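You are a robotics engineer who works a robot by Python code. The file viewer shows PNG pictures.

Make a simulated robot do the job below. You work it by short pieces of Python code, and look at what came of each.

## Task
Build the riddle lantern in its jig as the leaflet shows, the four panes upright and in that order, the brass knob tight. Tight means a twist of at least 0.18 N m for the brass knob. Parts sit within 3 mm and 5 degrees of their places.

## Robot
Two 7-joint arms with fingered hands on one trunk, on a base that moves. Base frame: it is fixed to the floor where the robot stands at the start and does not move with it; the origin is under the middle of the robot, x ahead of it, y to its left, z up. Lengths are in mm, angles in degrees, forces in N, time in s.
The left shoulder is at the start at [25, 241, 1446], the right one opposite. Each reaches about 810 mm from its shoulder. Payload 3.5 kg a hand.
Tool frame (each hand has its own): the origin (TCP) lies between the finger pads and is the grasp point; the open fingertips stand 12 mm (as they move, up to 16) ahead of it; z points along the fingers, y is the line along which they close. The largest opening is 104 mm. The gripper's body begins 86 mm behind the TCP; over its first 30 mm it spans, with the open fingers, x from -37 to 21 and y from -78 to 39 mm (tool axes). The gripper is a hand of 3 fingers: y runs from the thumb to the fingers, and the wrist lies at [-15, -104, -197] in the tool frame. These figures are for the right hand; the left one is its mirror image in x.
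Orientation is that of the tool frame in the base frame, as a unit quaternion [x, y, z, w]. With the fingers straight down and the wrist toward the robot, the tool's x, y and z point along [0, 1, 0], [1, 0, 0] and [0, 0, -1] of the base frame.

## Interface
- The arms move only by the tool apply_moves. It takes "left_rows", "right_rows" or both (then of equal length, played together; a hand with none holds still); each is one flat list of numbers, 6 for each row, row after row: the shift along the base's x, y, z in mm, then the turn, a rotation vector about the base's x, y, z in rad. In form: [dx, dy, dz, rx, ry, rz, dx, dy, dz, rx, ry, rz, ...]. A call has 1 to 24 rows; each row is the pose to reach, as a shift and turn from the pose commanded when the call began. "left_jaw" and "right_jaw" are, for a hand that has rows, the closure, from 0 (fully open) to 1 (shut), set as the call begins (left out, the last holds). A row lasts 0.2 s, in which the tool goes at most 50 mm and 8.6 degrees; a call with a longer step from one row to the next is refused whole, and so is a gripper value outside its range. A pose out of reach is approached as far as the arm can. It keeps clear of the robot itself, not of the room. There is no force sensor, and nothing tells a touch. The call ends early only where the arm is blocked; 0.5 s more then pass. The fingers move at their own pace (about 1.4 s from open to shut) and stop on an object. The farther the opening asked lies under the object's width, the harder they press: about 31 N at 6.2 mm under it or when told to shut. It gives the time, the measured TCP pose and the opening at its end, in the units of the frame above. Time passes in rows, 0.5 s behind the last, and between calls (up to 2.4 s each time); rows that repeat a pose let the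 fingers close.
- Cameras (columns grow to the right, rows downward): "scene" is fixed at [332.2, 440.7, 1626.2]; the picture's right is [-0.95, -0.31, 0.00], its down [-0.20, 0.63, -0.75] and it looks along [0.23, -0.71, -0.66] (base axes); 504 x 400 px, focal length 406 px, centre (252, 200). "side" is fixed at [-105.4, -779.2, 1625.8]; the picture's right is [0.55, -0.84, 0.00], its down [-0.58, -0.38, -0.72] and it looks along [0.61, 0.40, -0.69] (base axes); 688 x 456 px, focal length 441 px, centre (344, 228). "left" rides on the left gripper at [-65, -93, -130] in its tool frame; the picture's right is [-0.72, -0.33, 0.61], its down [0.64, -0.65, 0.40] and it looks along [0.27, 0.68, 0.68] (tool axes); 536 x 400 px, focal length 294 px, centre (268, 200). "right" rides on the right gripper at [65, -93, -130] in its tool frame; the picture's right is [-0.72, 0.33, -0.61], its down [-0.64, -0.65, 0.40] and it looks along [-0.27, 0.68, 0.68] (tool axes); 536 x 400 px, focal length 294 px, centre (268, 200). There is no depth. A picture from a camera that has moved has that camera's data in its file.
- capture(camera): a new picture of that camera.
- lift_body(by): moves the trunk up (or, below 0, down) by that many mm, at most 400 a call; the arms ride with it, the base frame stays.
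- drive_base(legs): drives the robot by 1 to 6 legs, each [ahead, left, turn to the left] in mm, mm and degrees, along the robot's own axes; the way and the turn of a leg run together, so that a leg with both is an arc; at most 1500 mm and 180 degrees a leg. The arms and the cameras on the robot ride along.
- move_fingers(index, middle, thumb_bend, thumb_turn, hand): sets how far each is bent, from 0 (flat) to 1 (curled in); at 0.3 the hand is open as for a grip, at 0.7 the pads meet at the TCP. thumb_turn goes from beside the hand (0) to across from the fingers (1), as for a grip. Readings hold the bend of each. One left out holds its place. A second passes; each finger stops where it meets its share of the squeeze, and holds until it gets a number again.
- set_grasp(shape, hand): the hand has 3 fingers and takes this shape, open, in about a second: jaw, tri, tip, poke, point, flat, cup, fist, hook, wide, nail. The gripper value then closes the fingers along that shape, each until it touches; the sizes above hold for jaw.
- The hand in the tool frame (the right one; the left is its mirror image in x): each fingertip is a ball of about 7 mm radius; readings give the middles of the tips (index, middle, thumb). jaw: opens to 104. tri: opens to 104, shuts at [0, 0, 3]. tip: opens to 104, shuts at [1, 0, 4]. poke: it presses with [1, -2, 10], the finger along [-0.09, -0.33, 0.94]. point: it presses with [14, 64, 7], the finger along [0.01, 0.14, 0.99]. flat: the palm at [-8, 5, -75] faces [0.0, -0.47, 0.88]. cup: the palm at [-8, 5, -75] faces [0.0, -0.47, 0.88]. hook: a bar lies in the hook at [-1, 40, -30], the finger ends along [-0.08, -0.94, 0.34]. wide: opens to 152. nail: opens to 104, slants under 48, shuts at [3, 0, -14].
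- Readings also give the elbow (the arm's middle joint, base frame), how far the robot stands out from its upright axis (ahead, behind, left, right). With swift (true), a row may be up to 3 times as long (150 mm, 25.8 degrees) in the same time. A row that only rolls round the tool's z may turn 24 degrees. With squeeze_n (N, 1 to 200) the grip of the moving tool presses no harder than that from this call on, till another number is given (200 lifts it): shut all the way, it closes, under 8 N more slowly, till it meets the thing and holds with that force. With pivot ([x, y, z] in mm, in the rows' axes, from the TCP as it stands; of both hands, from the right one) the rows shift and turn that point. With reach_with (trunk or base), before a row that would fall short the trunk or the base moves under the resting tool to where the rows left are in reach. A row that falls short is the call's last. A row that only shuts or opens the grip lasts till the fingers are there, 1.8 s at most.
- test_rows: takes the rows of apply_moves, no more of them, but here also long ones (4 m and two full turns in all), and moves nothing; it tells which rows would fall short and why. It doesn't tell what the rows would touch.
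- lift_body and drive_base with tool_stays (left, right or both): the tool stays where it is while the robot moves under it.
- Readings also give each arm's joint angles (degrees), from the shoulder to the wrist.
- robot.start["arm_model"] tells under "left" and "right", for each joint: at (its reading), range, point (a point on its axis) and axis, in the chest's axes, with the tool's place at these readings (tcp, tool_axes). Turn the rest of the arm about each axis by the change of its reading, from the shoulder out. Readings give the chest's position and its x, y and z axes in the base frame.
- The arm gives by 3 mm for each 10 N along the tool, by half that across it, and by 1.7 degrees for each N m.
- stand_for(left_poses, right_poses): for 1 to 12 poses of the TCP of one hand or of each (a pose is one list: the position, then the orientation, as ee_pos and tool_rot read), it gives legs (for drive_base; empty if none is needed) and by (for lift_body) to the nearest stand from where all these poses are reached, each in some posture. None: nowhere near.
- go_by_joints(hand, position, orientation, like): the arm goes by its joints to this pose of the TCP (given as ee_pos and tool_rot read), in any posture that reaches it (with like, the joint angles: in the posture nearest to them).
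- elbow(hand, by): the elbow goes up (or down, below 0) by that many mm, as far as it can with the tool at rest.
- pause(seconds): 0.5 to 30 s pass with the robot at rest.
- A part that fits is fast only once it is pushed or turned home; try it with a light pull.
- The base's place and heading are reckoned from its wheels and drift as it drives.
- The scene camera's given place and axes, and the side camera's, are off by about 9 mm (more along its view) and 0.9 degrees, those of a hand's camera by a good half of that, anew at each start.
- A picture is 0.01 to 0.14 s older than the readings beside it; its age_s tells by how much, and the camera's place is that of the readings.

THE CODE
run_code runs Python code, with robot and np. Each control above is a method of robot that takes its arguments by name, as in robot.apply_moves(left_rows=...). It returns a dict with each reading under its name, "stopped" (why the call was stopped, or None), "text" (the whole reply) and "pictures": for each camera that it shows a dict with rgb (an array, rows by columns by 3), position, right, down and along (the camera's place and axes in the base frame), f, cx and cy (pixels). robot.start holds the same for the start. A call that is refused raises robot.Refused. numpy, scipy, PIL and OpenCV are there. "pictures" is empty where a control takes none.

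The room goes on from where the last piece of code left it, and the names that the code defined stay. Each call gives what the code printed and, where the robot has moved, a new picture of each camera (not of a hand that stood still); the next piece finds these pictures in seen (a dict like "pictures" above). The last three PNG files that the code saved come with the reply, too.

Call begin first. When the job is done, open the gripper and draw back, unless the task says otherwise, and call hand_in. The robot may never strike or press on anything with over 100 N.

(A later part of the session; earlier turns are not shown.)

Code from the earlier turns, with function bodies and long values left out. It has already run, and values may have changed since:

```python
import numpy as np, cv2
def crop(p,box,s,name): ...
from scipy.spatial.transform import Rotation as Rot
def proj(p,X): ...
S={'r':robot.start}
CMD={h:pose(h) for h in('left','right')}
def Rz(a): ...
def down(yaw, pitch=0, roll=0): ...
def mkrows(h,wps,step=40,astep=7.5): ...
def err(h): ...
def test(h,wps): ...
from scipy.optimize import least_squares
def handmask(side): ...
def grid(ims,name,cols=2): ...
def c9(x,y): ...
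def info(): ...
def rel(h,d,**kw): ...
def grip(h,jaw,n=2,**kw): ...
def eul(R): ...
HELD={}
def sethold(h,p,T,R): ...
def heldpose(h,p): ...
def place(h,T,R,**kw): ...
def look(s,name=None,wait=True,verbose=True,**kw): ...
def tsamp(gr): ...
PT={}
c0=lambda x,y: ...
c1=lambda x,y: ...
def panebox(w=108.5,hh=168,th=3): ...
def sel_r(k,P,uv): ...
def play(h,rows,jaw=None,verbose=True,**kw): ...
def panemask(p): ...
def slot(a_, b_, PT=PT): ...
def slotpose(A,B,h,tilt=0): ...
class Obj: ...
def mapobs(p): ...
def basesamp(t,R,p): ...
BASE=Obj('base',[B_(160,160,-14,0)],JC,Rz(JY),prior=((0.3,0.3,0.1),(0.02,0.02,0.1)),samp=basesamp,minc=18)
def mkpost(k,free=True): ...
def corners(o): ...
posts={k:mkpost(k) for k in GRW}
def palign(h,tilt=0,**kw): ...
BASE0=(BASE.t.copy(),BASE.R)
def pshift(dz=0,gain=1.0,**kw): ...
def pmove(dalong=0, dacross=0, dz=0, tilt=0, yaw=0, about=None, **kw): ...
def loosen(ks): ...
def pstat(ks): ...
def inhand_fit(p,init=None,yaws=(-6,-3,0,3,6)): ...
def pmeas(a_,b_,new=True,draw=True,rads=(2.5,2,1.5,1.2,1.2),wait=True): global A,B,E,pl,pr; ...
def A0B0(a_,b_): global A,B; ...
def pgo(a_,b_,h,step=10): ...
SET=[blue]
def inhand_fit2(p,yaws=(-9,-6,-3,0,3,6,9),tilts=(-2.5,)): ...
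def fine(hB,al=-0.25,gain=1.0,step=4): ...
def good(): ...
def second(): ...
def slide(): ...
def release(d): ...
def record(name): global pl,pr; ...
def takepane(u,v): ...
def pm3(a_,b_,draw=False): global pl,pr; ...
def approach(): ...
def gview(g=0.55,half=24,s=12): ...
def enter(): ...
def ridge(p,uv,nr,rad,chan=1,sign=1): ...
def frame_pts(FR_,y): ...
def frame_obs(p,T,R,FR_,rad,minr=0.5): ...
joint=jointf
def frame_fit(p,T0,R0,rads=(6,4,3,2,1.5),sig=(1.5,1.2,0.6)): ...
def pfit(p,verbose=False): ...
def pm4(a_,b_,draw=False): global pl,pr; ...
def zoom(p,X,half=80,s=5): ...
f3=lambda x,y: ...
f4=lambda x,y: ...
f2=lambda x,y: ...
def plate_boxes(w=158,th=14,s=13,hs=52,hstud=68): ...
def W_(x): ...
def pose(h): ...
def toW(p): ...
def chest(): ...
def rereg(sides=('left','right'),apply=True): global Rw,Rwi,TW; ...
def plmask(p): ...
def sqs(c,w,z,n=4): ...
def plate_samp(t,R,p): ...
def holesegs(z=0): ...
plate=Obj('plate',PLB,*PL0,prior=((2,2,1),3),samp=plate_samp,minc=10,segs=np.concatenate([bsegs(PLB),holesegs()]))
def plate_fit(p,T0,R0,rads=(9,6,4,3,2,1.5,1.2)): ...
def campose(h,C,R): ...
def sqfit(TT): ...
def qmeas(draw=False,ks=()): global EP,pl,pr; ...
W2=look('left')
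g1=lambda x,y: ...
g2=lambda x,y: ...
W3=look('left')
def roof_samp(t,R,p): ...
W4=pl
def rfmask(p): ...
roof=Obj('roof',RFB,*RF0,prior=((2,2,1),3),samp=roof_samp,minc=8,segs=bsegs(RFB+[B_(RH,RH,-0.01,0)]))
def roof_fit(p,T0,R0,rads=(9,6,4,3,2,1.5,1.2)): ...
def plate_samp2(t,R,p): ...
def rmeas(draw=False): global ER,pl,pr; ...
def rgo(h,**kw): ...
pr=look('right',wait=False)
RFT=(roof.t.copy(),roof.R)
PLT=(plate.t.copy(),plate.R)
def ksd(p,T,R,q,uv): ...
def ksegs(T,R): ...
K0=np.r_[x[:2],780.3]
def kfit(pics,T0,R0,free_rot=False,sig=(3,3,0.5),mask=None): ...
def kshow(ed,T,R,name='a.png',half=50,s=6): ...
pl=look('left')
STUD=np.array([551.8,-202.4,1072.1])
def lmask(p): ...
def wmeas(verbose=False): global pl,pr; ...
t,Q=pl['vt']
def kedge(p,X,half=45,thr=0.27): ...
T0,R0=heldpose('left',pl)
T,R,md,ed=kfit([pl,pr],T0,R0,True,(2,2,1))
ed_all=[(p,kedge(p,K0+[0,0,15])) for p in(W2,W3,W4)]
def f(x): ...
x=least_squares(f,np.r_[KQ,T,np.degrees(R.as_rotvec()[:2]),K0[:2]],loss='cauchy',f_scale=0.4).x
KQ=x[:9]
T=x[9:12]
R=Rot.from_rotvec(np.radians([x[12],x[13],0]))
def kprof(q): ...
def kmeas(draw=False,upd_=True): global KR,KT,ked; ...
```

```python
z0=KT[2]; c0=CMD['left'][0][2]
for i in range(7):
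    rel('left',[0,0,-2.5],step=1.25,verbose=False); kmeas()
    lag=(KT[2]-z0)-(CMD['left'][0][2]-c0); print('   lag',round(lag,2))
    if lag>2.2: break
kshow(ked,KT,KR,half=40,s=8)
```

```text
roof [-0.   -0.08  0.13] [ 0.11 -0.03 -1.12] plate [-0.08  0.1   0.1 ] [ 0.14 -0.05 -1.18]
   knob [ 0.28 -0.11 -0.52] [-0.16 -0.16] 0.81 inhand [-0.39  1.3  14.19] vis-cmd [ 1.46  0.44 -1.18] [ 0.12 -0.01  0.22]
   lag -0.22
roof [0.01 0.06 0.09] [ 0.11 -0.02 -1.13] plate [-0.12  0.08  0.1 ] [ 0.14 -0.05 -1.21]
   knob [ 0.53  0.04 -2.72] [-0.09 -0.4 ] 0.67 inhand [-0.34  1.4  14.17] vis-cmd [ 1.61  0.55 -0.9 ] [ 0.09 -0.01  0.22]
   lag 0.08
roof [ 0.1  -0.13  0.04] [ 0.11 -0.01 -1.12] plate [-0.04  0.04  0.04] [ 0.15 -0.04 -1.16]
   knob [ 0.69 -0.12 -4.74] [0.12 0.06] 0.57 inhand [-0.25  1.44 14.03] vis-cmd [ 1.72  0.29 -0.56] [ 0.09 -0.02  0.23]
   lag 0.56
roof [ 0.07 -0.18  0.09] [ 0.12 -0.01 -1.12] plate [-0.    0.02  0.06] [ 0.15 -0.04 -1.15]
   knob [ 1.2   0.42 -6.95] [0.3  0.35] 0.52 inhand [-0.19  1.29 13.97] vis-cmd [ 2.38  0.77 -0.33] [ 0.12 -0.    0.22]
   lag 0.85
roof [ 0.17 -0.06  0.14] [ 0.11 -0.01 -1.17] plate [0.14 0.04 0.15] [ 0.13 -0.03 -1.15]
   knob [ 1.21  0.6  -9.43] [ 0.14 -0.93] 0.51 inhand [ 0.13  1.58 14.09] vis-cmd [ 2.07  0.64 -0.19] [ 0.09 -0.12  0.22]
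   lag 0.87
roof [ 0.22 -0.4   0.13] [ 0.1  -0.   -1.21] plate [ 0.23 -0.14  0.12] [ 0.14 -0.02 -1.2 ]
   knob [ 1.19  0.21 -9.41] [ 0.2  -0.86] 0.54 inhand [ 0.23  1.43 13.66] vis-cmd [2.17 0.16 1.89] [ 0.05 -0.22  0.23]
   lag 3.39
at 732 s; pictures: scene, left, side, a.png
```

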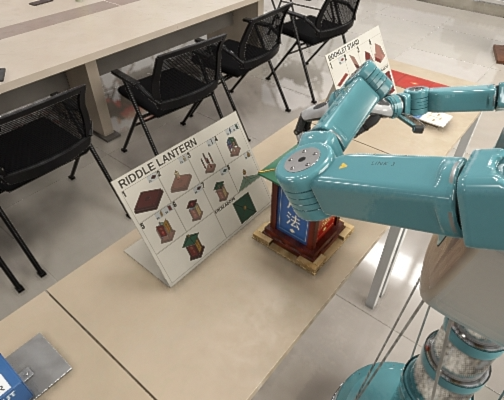

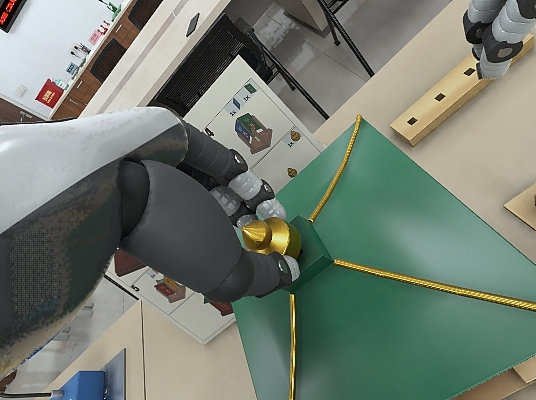

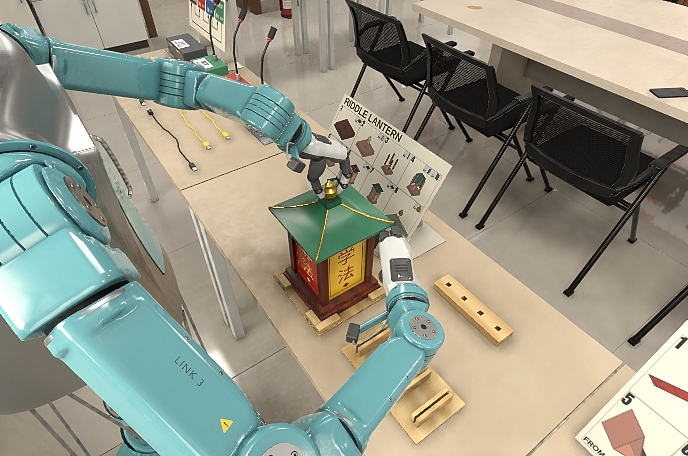

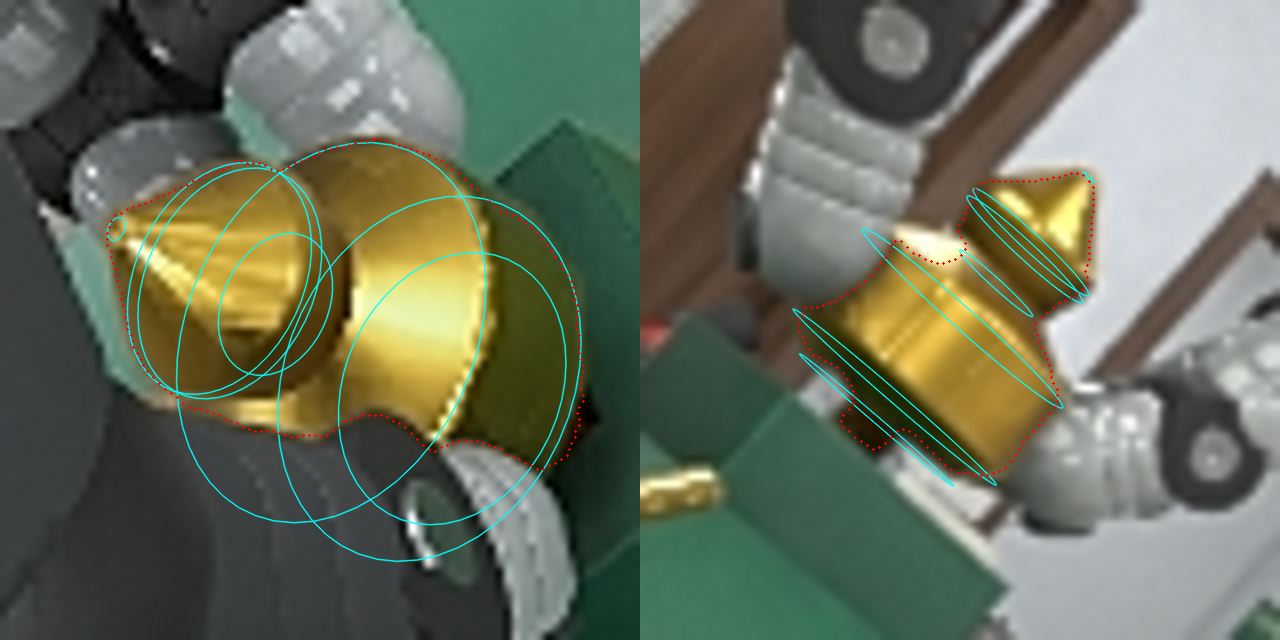

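```python
def turn(h,deg,piv,dz=0,dxy=(0,0),astep=7.5,**kw):
    p0,Q=CMD[h]; c=p0+Q.apply(piv); n=max(1,int(np.ceil(abs(deg)/astep))); rows=[]
    for i in range(1,n+1):
        Qi=Rz(deg*i/n)*Q; rows.append((c+np.r_[dxy,dz]*i/n-Qi.apply(piv),Qi))
    return play(h,rows,verbose=False,**kw)
def yaw_of(Q): y=Q.apply([0,1,0]); return np.degrees(np.arctan2(y[1],y[0]))
PIV=np.array([0,1.3,0]); LOG=[]
def tstat():
    t,Q=pl['vt']; d=t-CMD['left'][0]; a=np.degrees((Q*CMD['left'][1].inv()).as_rotvec())
    LOG.append((yaw_of(CMD['left'][1]),d,a,KT.copy(),eul(roof.R)[2],t)); print('   yaw',round(yaw_of(CMD['left'][1]),1),'gap to roof',round(KT[2]-roof.t[2],2),'axis-stud',(t+Q.apply(PIV)-STUD)[:2],'gap',S['r']['left_finger_gap'])
rel('left',[-0.8,0,0.7],verbose=False)
for i in range(4):
    t,Q=pl['vt']; e=(t+Q.apply(PIV)-STUD)[:2] if i else np.zeros(2)
    turn('left',-30,PIV,dxy=-0.6*e); HELD['left']=(HELD['left'][0],CMD['left'][1].inv()); kmeas(); tstat()
    if np.abs(roof.t-RFT[0]).max()>2.5 or abs(eul(roof.R)[2]+1.1)>1.5: break
kshow(ked,KT,KR,half=40,s=8)
```

```text
roof [-0.37 -0.14  0.  ] [ 0.12  0.   -1.28] plate [ 0.13 -0.06  0.01] [ 0.15  0.01 -1.19]
   knob [ 0.42  0.17 -9.33] [-0.18 -0.93] 0.58 inhand [-0.35  1.27 13.18] vis-cmd [2.43 0.68 0.8 ] [-0.07 -0.31  0.52]
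   yaw -31.2 gap to roof 4.97 axis-stud [0.48 0.31] gap 21.3
roof [-0.3  -0.47  0.06] [ 0.14  0.02 -1.33] plate [-0.31 -0.02 -0.05] [ 0.15 -0.01 -1.35]
   knob [ 0.28 -0.49 -9.21] [-0.41 -0.86] 0.61 inhand [-0.21  1.12 13.27] vis-cmd [ 2.63 -0.12  1.01] [ 0.11 -0.09  0.34]
   yaw -61.2 gap to roof 5.03 axis-stud [ 0.39 -0.67] gap 21.0
roof [-0.29 -0.34  0.07] [ 0.14  0.01 -1.32] plate [-0.34  0.03 -0.01] [ 0.15 -0.02 -1.32]
   knob [ 0.19  0.5  -8.24] [-0.59 -2.05] 0.86 inhand [-0.06  0.13 12.23] vis-cmd [ 2.49 -0.5   0.94] [-0.12 -0.24  0.43]
   yaw -91.2 gap to roof 5.99 axis-stud [ 0.02 -0.66] gap 21.0
roof [-0.24 -0.47 -0.01] [ 0.11 -0.01 -1.47] plate [-0.31  0.06 -0.08] [ 0.16 -0.   -1.31]
   knob [ -1.84  -1.73 -12.3 ] [5.1  3.78] 1.11 inhand [-1.04  2.47 15.88] vis-cmd [ 1.97 -1.39  0.54] [-0.11  0.05  0.1 ]
   yaw -121.2 gap to roof 2.02 axis-stud [-0.52 -1.15] gap 20.7
at 739 s; pictures: scene, left, side, a.png
```

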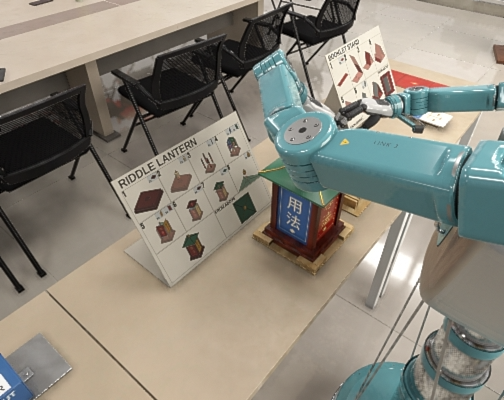

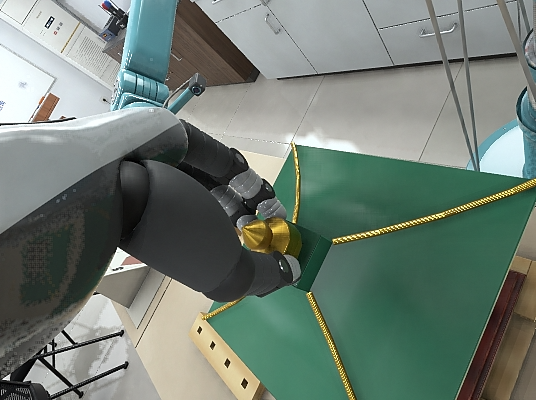

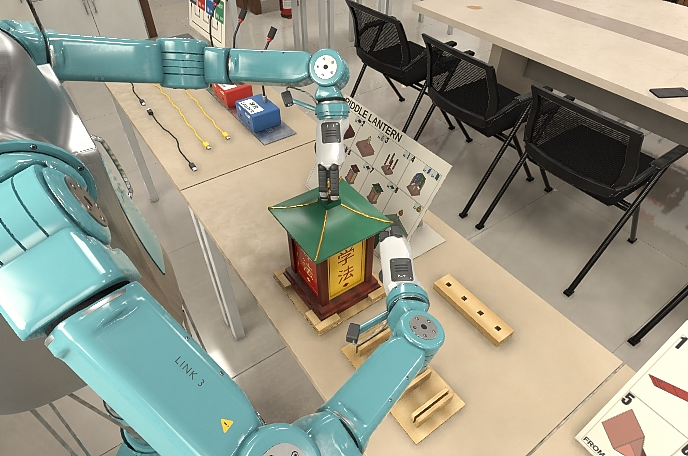

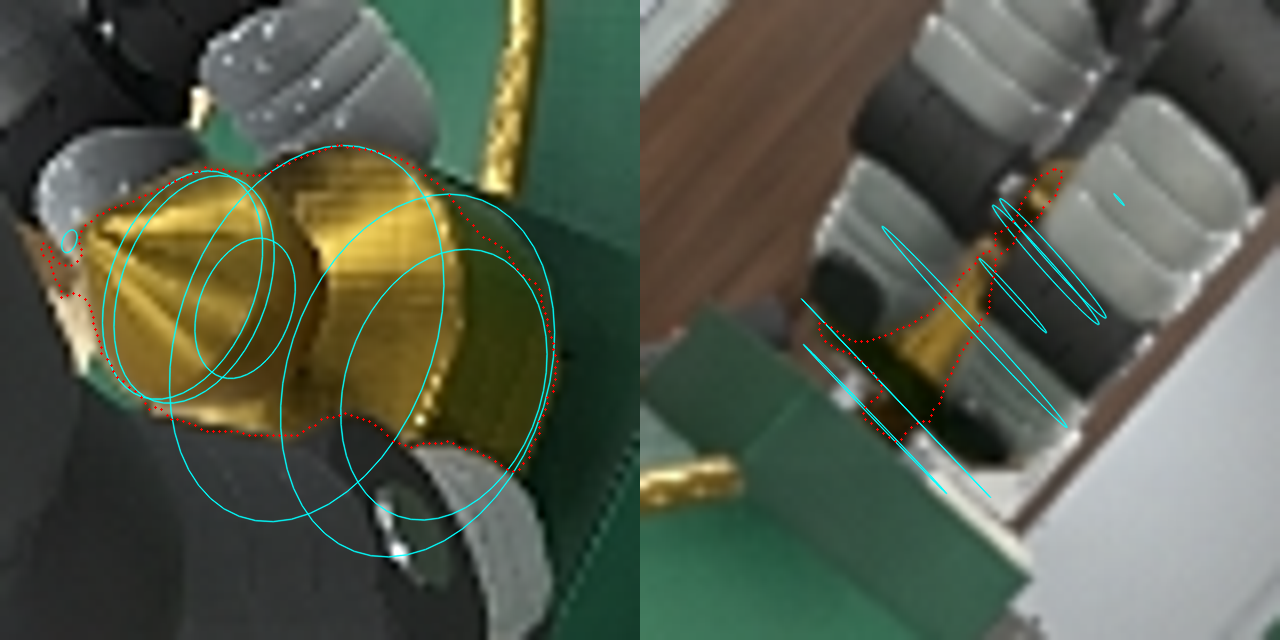

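```python
def kfree(draw=False):
    # knob on the stud's axis: only its height is unknown (side camera on the right hand)
    global KT,KR,ked
    wmeas(); KT,KR,md,ked=kfit([pr,pl],np.r_[STUD[:2],KZ[0]],Rz(0),False,(0.5,0.5,3)); KZ[0]=KT[2]; t,Q=pl['vt']
    print('   knob',KT-STUD,'gap to roof',round(KT[2]-roof.t[2],2),round(md,2),'yaw',round(yaw_of(CMD['left'][1])),'tool-knob',t-KT,'vis-cmd',t-CMD['left'][0],np.degrees((Q*CMD['left'][1].inv()).as_rotvec()))
    if draw: kshow(ked,KT,KR,half=40,s=8)
KZ=[STUD[2]-9.5]; TURNED=[120]
grip('left',0.6,n=3)
turn('left',100,PIV); kfree(True)
```

```text
left at [ 552.02 -201.21 1073.9 ] err [ 2.04 -0.15 -1.25] [-0.07  0.03  0.25] gap 41.7 t 741.0
tips [[-9.1, 28.3, 4.0], [9.4, 28.0, 4.6], [0.7, -28.9, 2.3]] [0.54, 0.54, 0.55, 1.0]
roof [-0.11 -0.2   0.07] [ 0.12 -0.04 -1.19] plate [-0.25  0.06  0.02] [ 0.14 -0.02 -1.26]
   knob [ 0.11  0.21 -9.17] gap to roof 5.06 0.47 yaw -21 tool-knob [-1.36  1.11 11.81] vis-cmd [ 2.46  0.61 -0.41] [-0.04 -0.37  0.38]
at 745 s; pictures: scene, left, side, a.png
```

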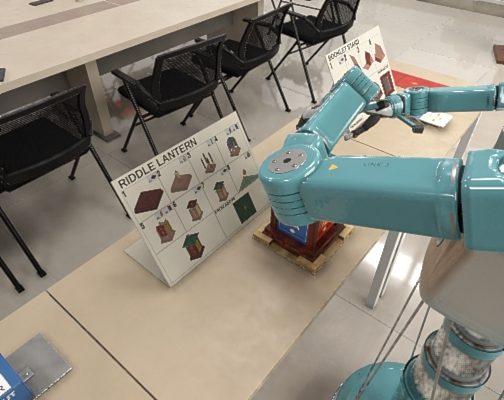

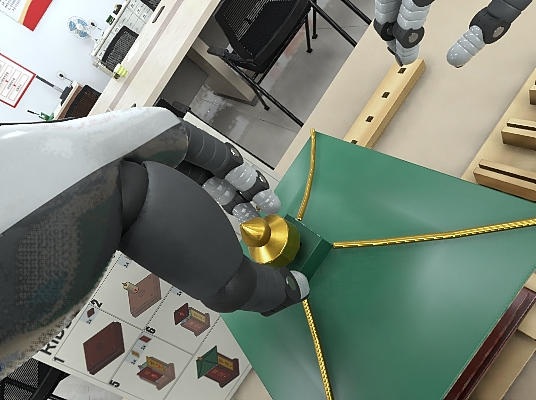

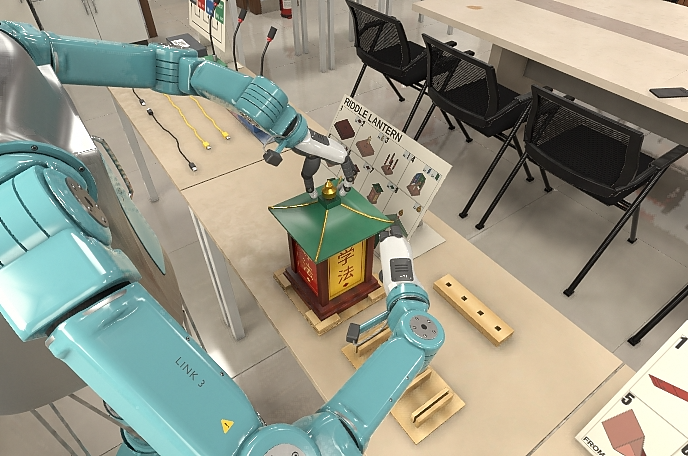

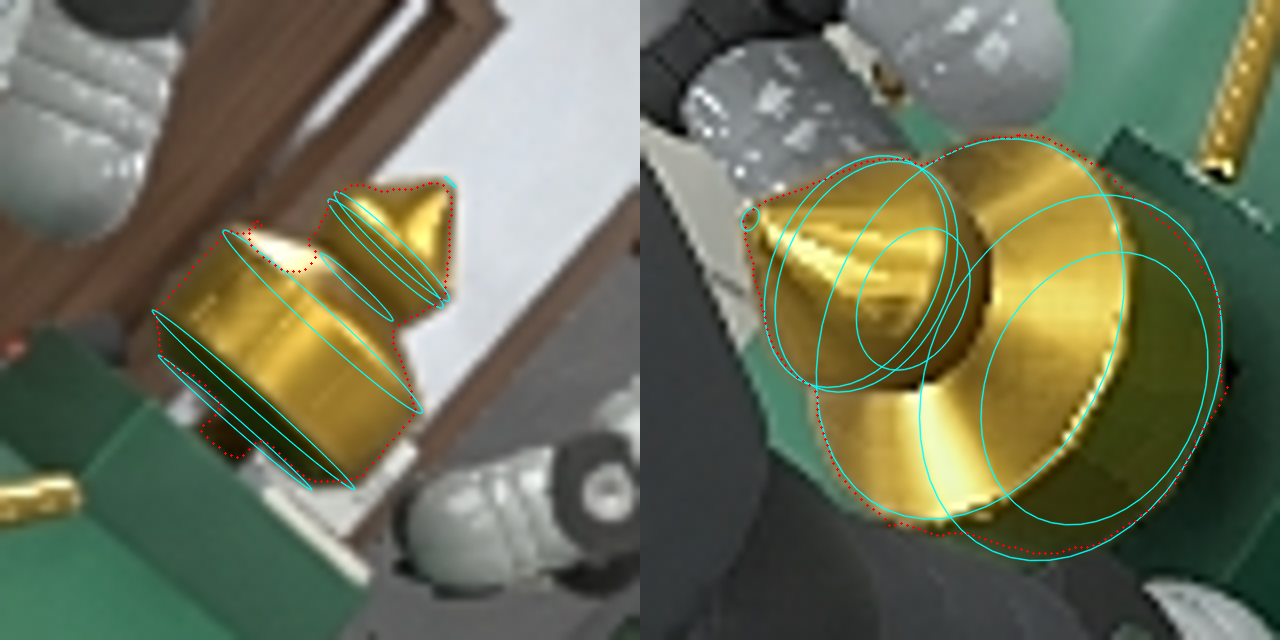

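```python
BY={-121:(1.97,-1.39),-91:(2.49,-0.5),-61:(2.63,-0.12),-31:(2.43,0.65),-1:(2.1,0.5)}
def bias_at(y):
    ks=sorted(BY); return np.array([np.interp(y,ks,[BY[k][i] for k in ks]) for i in(0,1)]+[-0.6])
def krow(y,z):
    Q=Rot.from_rotvec(np.radians([0,0.2,0]))*down(y); return (np.r_[STUD[:2],z]-Q.apply(PIV)-bias_at(y),Q)
def sweep(y1,z1,astep=7.5,**kw):
    y0=yaw_of(CMD['left'][1]); z0=CMD['left'][0][2]-0.6; n=max(1,int(np.ceil(abs(y1-y0)/astep)))
    return play('left',[krow(y0+(y1-y0)*i/n,z0+(z1-z0)*i/n) for i in range(1,n+1)],verbose=False,**kw)
test('left',[krow(y,KZ[0]+13.5) for y in(0,20,45)])
sweep(45,KZ[0]+13.5); wmeas(); t,Q=pl['vt']; BY[45]=tuple((t-CMD['left'][0])[:2]); print(BY[45],t-CMD['left'][0]); info()
sweep(45,KZ[0]+13.5)
def stroke(y0=45,y1=-120,press=1.8,drop=0.6,sq=20):
    z=KZ[0]+13.5
    if abs(yaw_of(CMD['left'][1])-y0)>1: sweep(y0,z)
    play('left',[CMD['left']]*2,0.7,verbose=False); play('left',[CMD['left']]*4,1.0,verbose=False,squeeze_n=sq)
    sweep(y0,z-press); sweep(y1,z-press-drop); TURNED[0]+=y0-y1
    wmeas(); t,Q=pl['vt']; print('   end of stroke: vis-cmd',t-CMD['left'][0],np.degrees((Q*CMD['left'][1].inv()).as_rotvec()),'gap',S['r']['left_finger_gap'],'turned',TURNED[0])
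    play('left',[CMD['left']]*3,0.6,verbose=False); sweep(-21,z); kfree()
stroke(); kshow(ked,KT,KR,half=40,s=8)
```

```text
every row is in reach
left fingertips at the last pose, as now bent (base frame): [[476.0, -377.0, 1073.0], [468.0, -361.0, 1073.0], [420.0, -393.0, 1074.0]]
roof [-0.04  0.    0.11] [ 0.16  0.02 -1.14] plate [-0.18  0.06  0.06] [ 0.14 -0.02 -1.23]
(np.float64(1.6077807609829051), np.float64(0.17918370957460183)) [ 1.61  0.18 -0.5 ]
left tcp [ 551.1  -204.21 1076.9 ] elbow [ 396.87    4.54 1277.4 ] q [75.8, -11.1, -85.6, 70.5, 41.0, -112.3, 119.7]
right tcp [ 561.66 -374.64 1033.5 ] elbow [ 186.82 -615.9  1173.4 ] q [17.3, 52.0, -33.8, 86.7, 153.2, -38.1, -106.5]
chest [  96.33 -148.77 1357.5 ] bow 2.223634407967051 [[0.9359, -0.3501, -0.0388], [0.3504, 0.9366, 0.0], [0.0363, -0.0136, 0.9992]] [-451.0, 303.0]
roof [0.09 0.15 0.05] [ 0.13 -0.   -1.5 ] plate [-0.26  0.21  0.06] [ 0.14 -0.01 -1.21]
   end of stroke: vis-cmd [ 1.06 -0.81  0.38] [-0.37  0.08  0.28] gap 21.8 turned 285
roof [-0.07 -0.07  0.1 ] [ 0.13 -0.04 -1.21] plate [-0.29  0.08  0.05] [ 0.14 -0.03 -1.24]
   knob [  0.46   0.54 -10.12] gap to roof 4.08 0.43 yaw -21 tool-knob [-1.82 -0.21 14.53] vis-cmd [ 2.17  0.46 -0.53] [-0.11  0.01  0.3 ]
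at 762 s; pictures: scene, side, a.png
```

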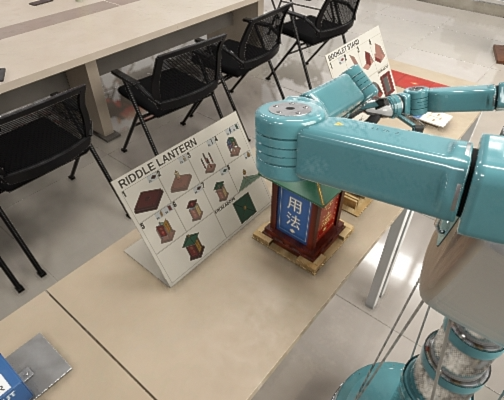

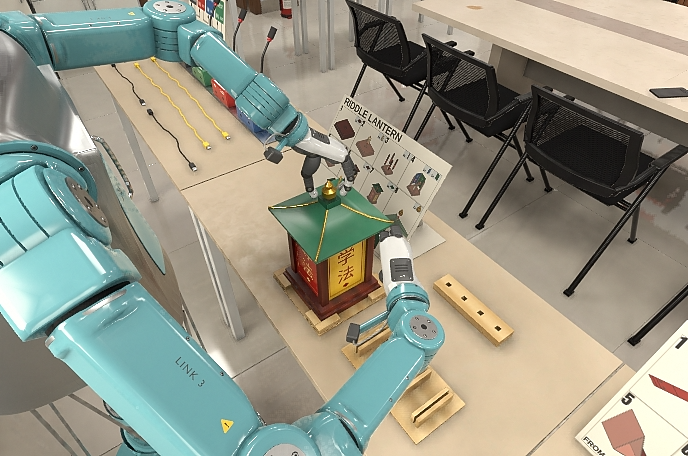

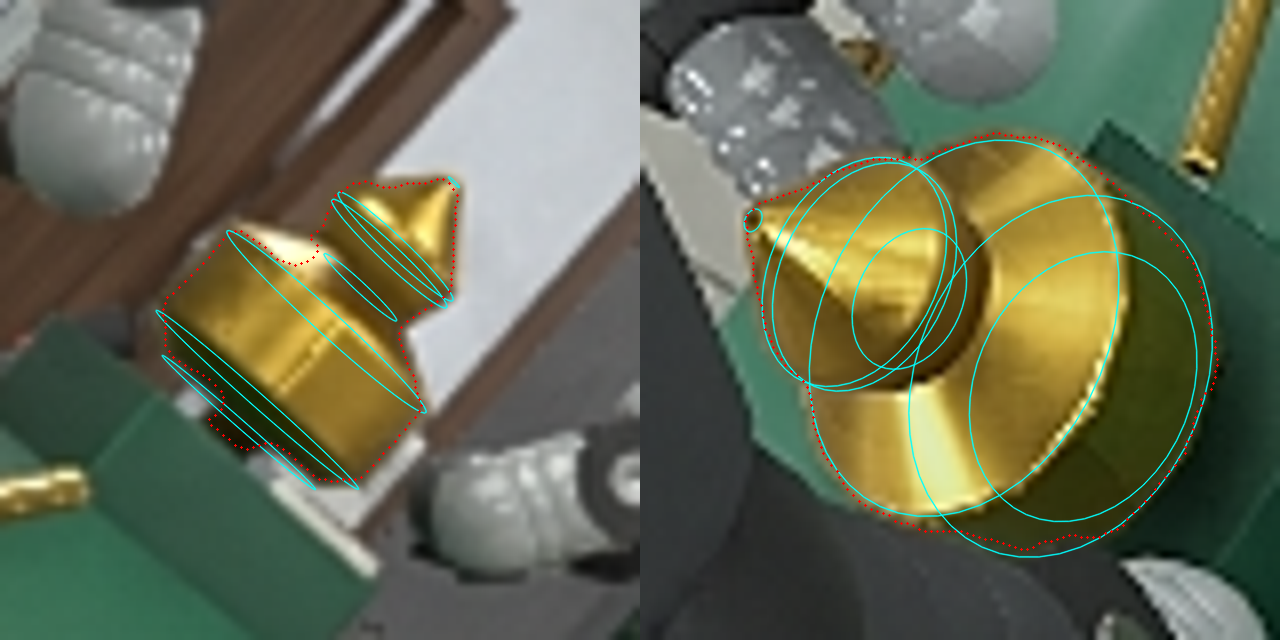

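```python
stroke(drop=1.0); stroke(drop=1.0); kshow(ked,KT,KR,half=40,s=8)
```

```text
roof [-0.24 -0.21  0.12] [ 0.09 -0.01 -1.75] plate [-0.55  0.26  0.08] [ 0.13 -0.01 -1.32]
   end of stroke: vis-cmd [ 2.04 -1.73  0.82] [-0.27 -0.05  0.27] gap 22.8 turned 450
roof [-0.24 -0.03  0.2 ] [ 0.13 -0.03 -1.16] plate [-0.38  0.27  0.1 ] [ 0.13 -0.01 -1.2 ]
   knob [  0.24   0.53 -10.45] gap to roof 3.66 0.47 yaw -21 tool-knob [-1.49 -0.31 14.68] vis-cmd [2.28 0.35 0.24] [0.19 0.03 0.38]
roof [0.46 0.02 0.21] [ 0.09  0.02 -1.52] plate [-0.13  0.46  0.2 ] [ 0.11  0.03 -1.09]
   end of stroke: vis-cmd [ 1.66 -1.83  1.64] [-0.56 -0.31  0.28] gap 21.3 turned 615
roof [-0.09  0.23  0.12] [ 0.1  -0.02 -1.16] plate [-0.33  0.42  0.14] [ 0.12  0.01 -1.12]
   knob [  0.28   0.71 -11.04] gap to roof 3.14 0.48 yaw -21 tool-knob [-1.52 -0.88 13.98] vis-cmd [ 2.3  -0.03 -0.72] [-0.18 -0.05  0.34]
at 795 s; pictures: scene, side, a.png
```

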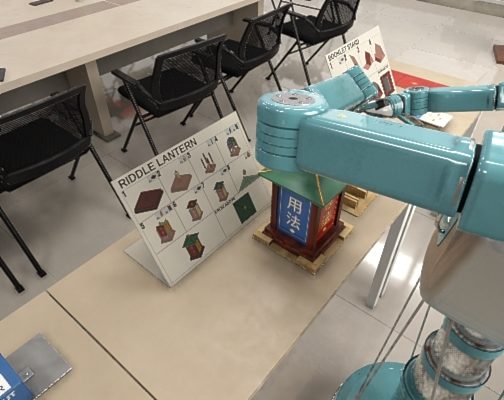

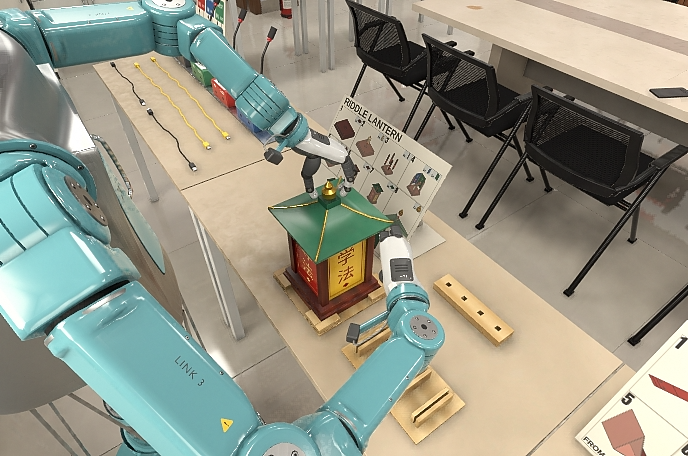

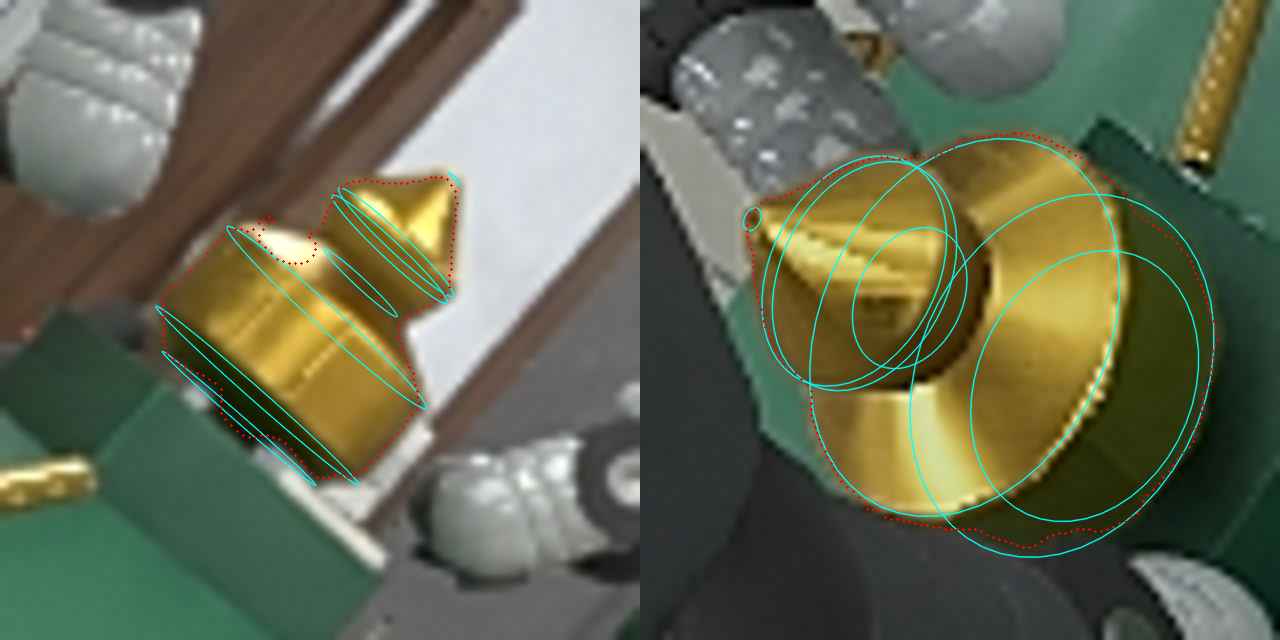

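```python
for i in range(3):
    stroke(drop=0.5)
    if abs(eul(plate.R)[2]+1.18)>0.6 or KT[2]-roof.t[2]<1.5: break
kshow(ked,KT,KR,half=40,s=8)
```

```text
roof [ 0.01 -0.1   0.2 ] [ 0.07 -0.01 -1.28] plate [-0.13  0.28  0.17] [ 0.11  0.   -1.04]
   end of stroke: vis-cmd [ 0.01 -0.43  1.12] [-0.46 -0.19  0.22] gap 20.3 turned 780
roof [-0.17  0.24  0.13] [ 0.1  -0.03 -1.13] plate [-0.42  0.35  0.15] [ 0.11 -0.01 -1.14]
   knob [  0.02   0.7  -11.37] gap to roof 2.8 0.48 yaw -21 tool-knob [-1.92 -0.87 14.14] vis-cmd [ 1.64 -0.03 -0.29] [-0.23 -0.1   0.22]
roof [0.05 0.18 0.2 ] [ 0.05  0.   -1.41] plate [-0.33  0.55  0.22] [ 0.11  0.02 -1.05]
   end of stroke: vis-cmd [ 1.35 -1.34  0.45] [-0.43  0.05  0.37] gap 20.0 turned 945
roof [-0.33 -0.2   0.25] [ 0.1  -0.02 -1.18] plate [-0.42  0.39  0.14] [ 0.11 -0.   -1.09]
   knob [ -0.18   0.09 -11.65] gap to roof 2.4 0.52 yaw -21 tool-knob [-0.94 -0.61 14.35] vis-cmd [ 2.41 -0.39 -0.04] [ 0.05 -0.14  0.34]
roof [-0.6  -0.32  0.34] [ 0.05  0.01 -1.62] plate [-0.36  0.44  0.24] [ 0.1   0.02 -1.16]
   end of stroke: vis-cmd [-0.6  -0.96  0.5 ] [-0.1  -0.16  0.21] gap 20.9 turned 1110
roof [-0.22 -0.31  0.31] [ 0.09 -0.01 -1.14] plate [-0.4   0.3   0.17] [ 0.11  0.01 -1.2 ]
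   knob [ -0.27   0.   -12.02] gap to roof 1.97 0.54 yaw -21 tool-knob [-1.76 -0.84 14.7 ] vis-cmd [ 1.51 -0.71  0.23] [-0.17 -0.05  0.38]
at 847 s; pictures: scene, side, a.png
```

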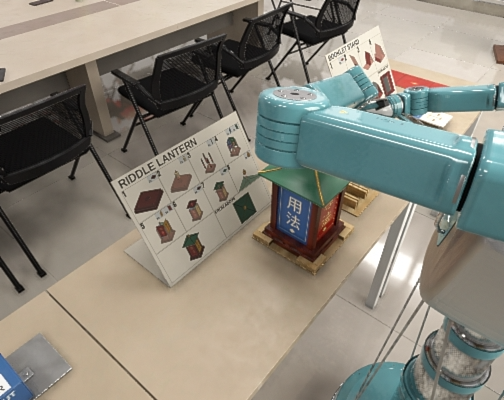

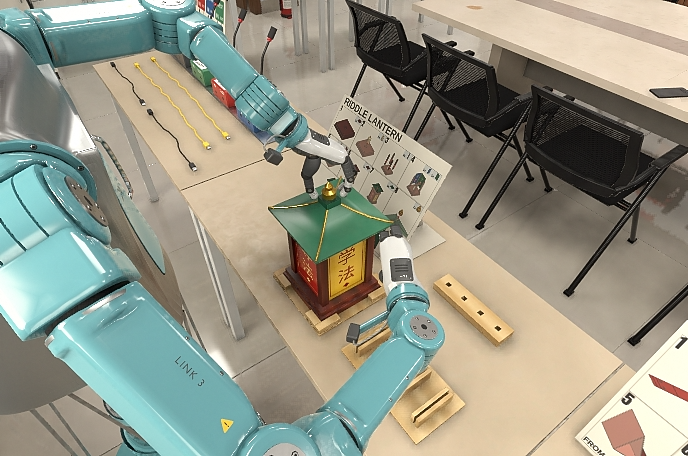

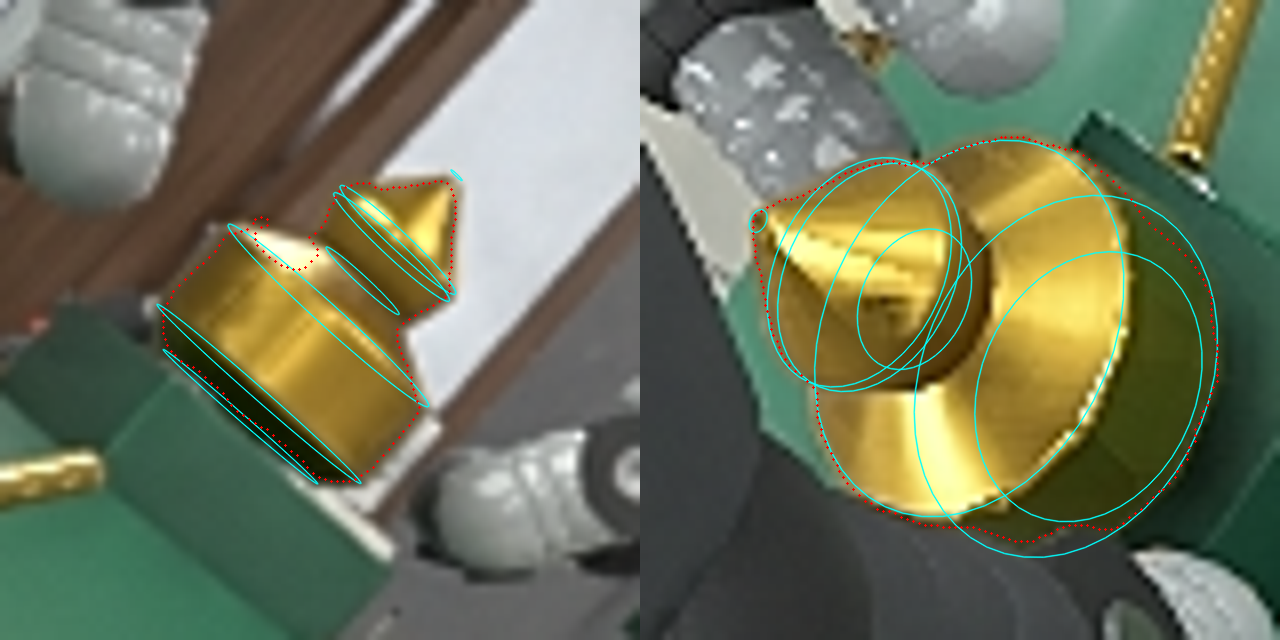

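```python
def tipz(p):
    u=kedge(p,np.r_[STUD[:2],KZ[0]+15],half=55); c=proj(p,np.r_[STUD[:2],KZ[0]+24]); ax=proj(p,np.r_[STUD[:2],KZ[0]+34])-c; ax/=np.linalg.norm(ax)
    u=u[(u-c)@ax>3]; side=np.cross([0,0,1],STUD-p['position']); side/=np.linalg.norm(side)
    f=lambda x:ksd(p,np.r_[STUD[:2],x[0]]+side*x[1],Rz(0),KQ,u)+x[2]
    x=least_squares(lambda x:np.r_[f(x),x[2]*2],[KZ[0],0,0],loss='soft_l1',f_scale=0.3).x; return x
x=tipz(pr); print('gap by finial',x[0]-roof.t[2],x[1:]); KZ[0]=x[0]
def state():
    global pl,pr
    import io,contextlib
    with contextlib.redirect_stdout(io.StringIO()): wmeas()
    t,Q=pl['vt']; a=np.degrees((Q*CMD['left'][1].inv()).as_rotvec())
    print('yaw %.0f lag vis %.2f enc %.2f dz %.2f | roof yaw %.2f plate yaw %.2f'%(yaw_of(CMD['left'][1]),a[2],err('left')[1][2],(t-CMD['left'][0])[2],eul(roof.R)[2],eul(plate.R)[2]),'plate',plate.t-PLT[0],'tips',S['r']['left_fingertips'])
    return a[2],eul(plate.R)[2],eul(roof.R)[2]
def grab(y0,sq,press):
    z=KZ[0]+14.0
    sweep(y0,z); play('left',[CMD['left']]*2,0.7,verbose=False); play('left',[CMD['left']]*4,1.0,verbose=False,squeeze_n=sq); sweep(y0,z-press); return z-press
def letgo():
    sweep(yaw_of(CMD['left'][1]),KZ[0]+13.5); play('left',[CMD['left']]*3,0.6,verbose=False); sweep(-21,KZ[0]+14.5); state(); x=tipz(pr); KZ[0]=x[0]; print('gap by finial',x[0]-roof.t[2],'turned',TURNED[0])
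z=grab(45,14,2.2); state(); hit_=False
for y in(12,-21,-54,-87,-120):
    z-=0.1; sweep(y,z); TURNED[0]+=33; s=state()
    if s[0]>0.8 or s[1]<-1.7: hit_=True; break
if not hit_: letgo()
```

```text
gap by finial 0.5422101904359806 [ 0.19 -0.05]
yaw 45 lag vis 0.25 enc 0.15 dz 1.57 | roof yaw -1.09 plate yaw -1.14 plate [-0.34  0.24  0.07] tips [[-9.3, 17.0, 4.0], [8.6, 18.4, 3.9], [0.1, -17.8, 2.4]]
yaw 12 lag vis 0.50 enc 0.54 dz 1.18 | roof yaw -1.29 plate yaw -1.08 plate [-0.11  0.16  0.15] tips [[-9.3, 17.0, 4.0], [8.6, 18.4, 3.9], [-0.4, -19.1, 2.9]]
yaw -21 lag vis 0.54 enc 0.52 dz 1.22 | roof yaw -1.18 plate yaw -1.06 plate [-0.31  0.19  0.07] tips [[-9.3, 17.0, 4.0], [8.6, 18.4, 3.9], [-0.4, -19.1, 2.9]]
yaw -54 lag vis 0.35 enc 0.29 dz 1.39 | roof yaw -1.22 plate yaw -1.00 plate [-0.16  0.13  0.1 ] tips [[-9.3, 17.0, 4.0], [8.6, 18.4, 3.9], [-0.4, -19.1, 2.9]]
yaw -87 lag vis 0.42 enc 0.29 dz 1.13 | roof yaw -1.24 plate yaw -1.06 plate [-0.28  0.09  0.09] tips [[-9.3, 17.0, 4.0], [8.6, 18.4, 3.9], [-2.3, -18.0, 3.8]]
yaw -120 lag vis 0.35 enc 0.28 dz 0.97 | roof yaw -1.29 plate yaw -1.01 plate [-0.17  0.11  0.07] tips [[-9.3, 17.0, 4.0], [8.6, 18.4, 3.9], [-2.3, -18.0, 3.8]]
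yaw -21 lag vis 0.32 enc 0.37 dz -0.63 | roof yaw -1.16 plate yaw -1.05 plate [-0.26  0.16  0.09] tips [[-8.6, 26.7, 4.1], [8.6, 27.9, 3.2], [-0.5, -29.2, 3.4]]
gap by finial -0.10743342708065029 turned 1275
at 869 s; pictures: scene, side
```

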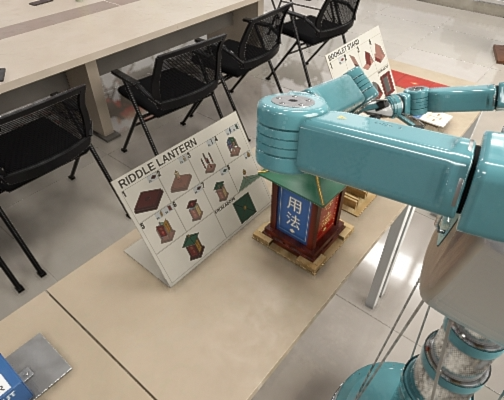

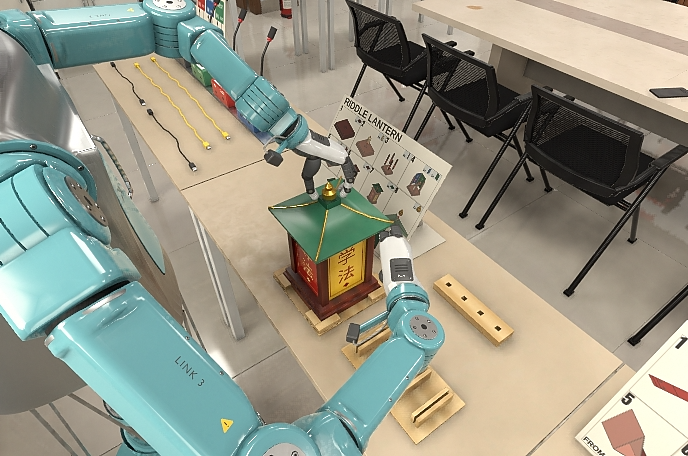

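```python
crop(pr,(130,70,210,150),9,'a.png')
z=grab(45,14,2.2); state(); hit_=False
for y in(25,5,-15,-35,-55,-75,-95,-115):
    z-=0.07; sweep(y,z); TURNED[0]+=20; s=state()
    if s[0]>0.8 or s[1]<-1.6 or s[2]<-2.0: hit_=True; break
if not hit_: letgo()
crop(pr,(130,70,210,150),9,'b.png')
```

```text
yaw 45 lag vis 0.20 enc 0.15 dz 0.90 | roof yaw -1.09 plate yaw -1.01 plate [-0.18  0.11  0.07] tips [[-9.3, 19.1, 3.4], [9.0, 19.0, 4.3], [0.1, -18.2, 2.2]]
yaw 25 lag vis 0.58 enc 0.51 dz 0.70 | roof yaw -1.29 plate yaw -0.85 plate [0.13 0.12 0.12] tips [[-9.3, 19.1, 3.4], [9.3, 18.1, 2.8], [-1.1, -17.7, 2.9]]
yaw 5 lag vis 0.32 enc 0.29 dz 0.47 | roof yaw -1.28 plate yaw -0.85 plate [0.1  0.11 0.04] tips [[-9.3, 19.1, 3.4], [9.1, 17.2, 3.7], [-0.6, -17.7, 2.4]]
yaw -15 lag vis 0.57 enc 0.52 dz 0.64 | roof yaw -1.33 plate yaw -0.93 plate [ 0.25 -0.1   0.03] tips [[-9.3, 19.1, 3.4], [9.1, 17.2, 3.7], [-0.6, -17.7, 2.4]]
yaw -35 lag vis 0.55 enc 0.47 dz 0.57 | roof yaw -1.36 plate yaw -0.98 plate [ 0.17 -0.29 -0.05] tips [[-9.3, 19.1, 3.4], [9.1, 17.2, 3.7], [-0.6, -17.7, 2.4]]
yaw -55 lag vis 0.37 enc 0.26 dz 0.54 | roof yaw -1.24 plate yaw -1.01 plate [ 0.05 -0.22 -0.08] tips [[-9.3, 19.1, 3.4], [9.7, 17.7, 2.4], [-0.6, -17.7, 2.4]]
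yaw -75 lag vis 0.63 enc 0.50 dz 0.69 | roof yaw -1.40 plate yaw -1.00 plate [-0.   -0.09 -0.03] tips [[-9.3, 19.1, 3.4], [9.7, 17.7, 2.4], [-0.6, -17.7, 2.4]]
yaw -95 lag vis 0.52 enc 0.37 dz 0.55 | roof yaw -1.39 plate yaw -0.95 plate [-0.04 -0.   -0.03] tips [[-9.3, 19.1, 3.4], [9.7, 17.7, 2.4], [-0.6, -17.7, 2.4]]
yaw -115 lag vis 0.52 enc 0.41 dz 0.42 | roof yaw -1.37 plate yaw -0.94 plate [-0.18  0.07 -0.07] tips [[-9.3, 19.1, 3.4], [9.7, 17.7, 2.4], [-0.6, -17.7, 2.4]]
yaw -21 lag vis 0.20 enc 0.11 dz 0.01 | roof yaw -1.25 plate yaw -1.13 plate [-0.58  0.1  -0.05] tips [[-9.4, 27.6, 3.7], [9.5, 28.2, 4.0], [0.1, -28.0, 2.3]]
gap by finial -0.5514609066792673 turned 1435
at 892 s; pictures: scene, side, a.png, b.png
```

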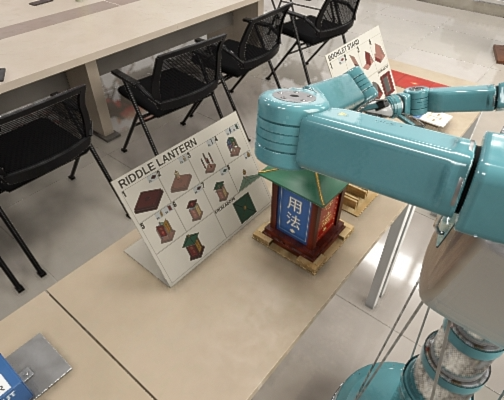

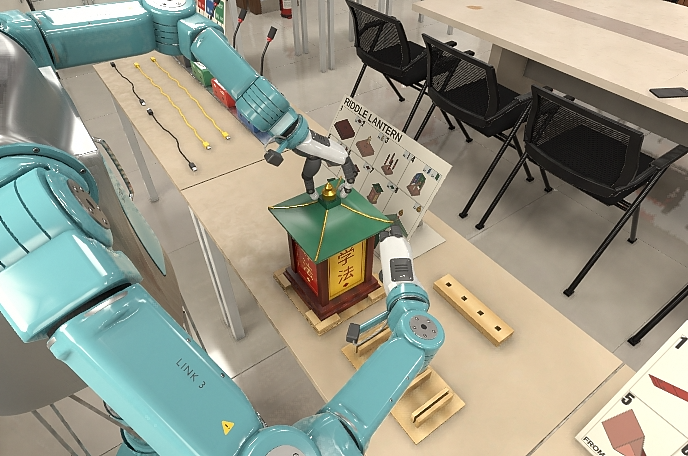

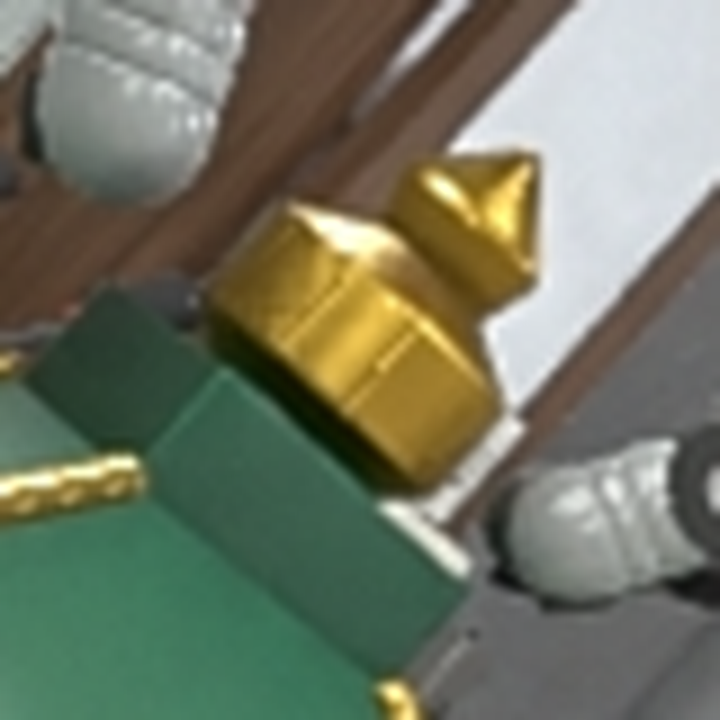

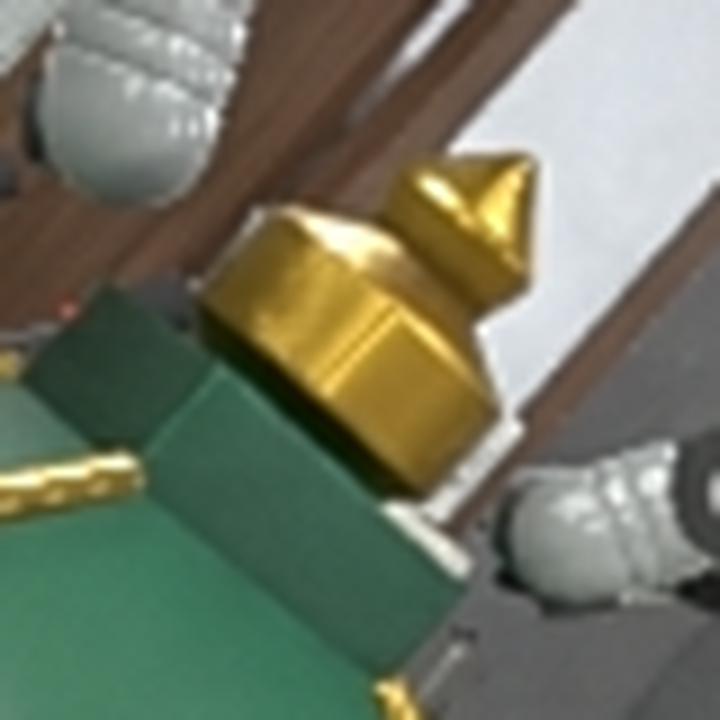

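```python
z=grab(45,14,2.6); state(); hit_=False
for y in(25,5,-15,-35,-55,-75,-95,-115):
    z-=0.05; sweep(y,z); TURNED[0]+=20; s=state()
    if s[0]>0.85 or s[1]<-1.6 or s[2]<-2.0: hit_=True; break
if not hit_: letgo()
crop(pr,(130,70,210,150),9,'b.png'); crop(pl,(215,180,335,300),6,'a.png')
```

```text
yaw 45 lag vis 0.22 enc 0.24 dz 1.72 | roof yaw -1.14 plate yaw -1.13 plate [-0.64  0.11  0.02] tips [[-9.5, 17.3, 4.1], [8.9, 18.8, 3.7], [0.8, -18.2, 2.7]]
yaw 25 lag vis 0.44 enc 0.51 dz 1.42 | roof yaw -1.33 plate yaw -1.19 plate [-0.71  0.04  0.08] tips [[-9.5, 17.3, 4.1], [8.9, 18.2, 3.3], [-1.1, -17.8, 3.1]]
yaw 5 lag vis 0.51 enc 0.54 dz 1.25 | roof yaw -1.42 plate yaw -1.17 plate [-0.58 -0.16  0.02] tips [[-8.0, 16.5, 4.7], [10.4, 17.9, 4.3], [-1.1, -17.8, 3.1]]
yaw -15 lag vis 0.79 enc 0.77 dz 1.18 | roof yaw -1.78 plate yaw -1.38 plate [-0.8  -0.25 -0.02] tips [[-8.0, 16.5, 4.7], [8.3, 17.9, 3.2], [0.4, -18.1, 1.9]]
yaw -35 lag vis 0.82 enc 0.83 dz 1.21 | roof yaw -2.07 plate yaw -1.53 plate [-0.73 -0.45 -0.03] tips [[-8.0, 16.5, 4.7], [7.7, 17.1, 4.2], [-2.3, -18.3, 2.9]]
at 903 s; pictures: scene, left, side, b.png, a.png
```

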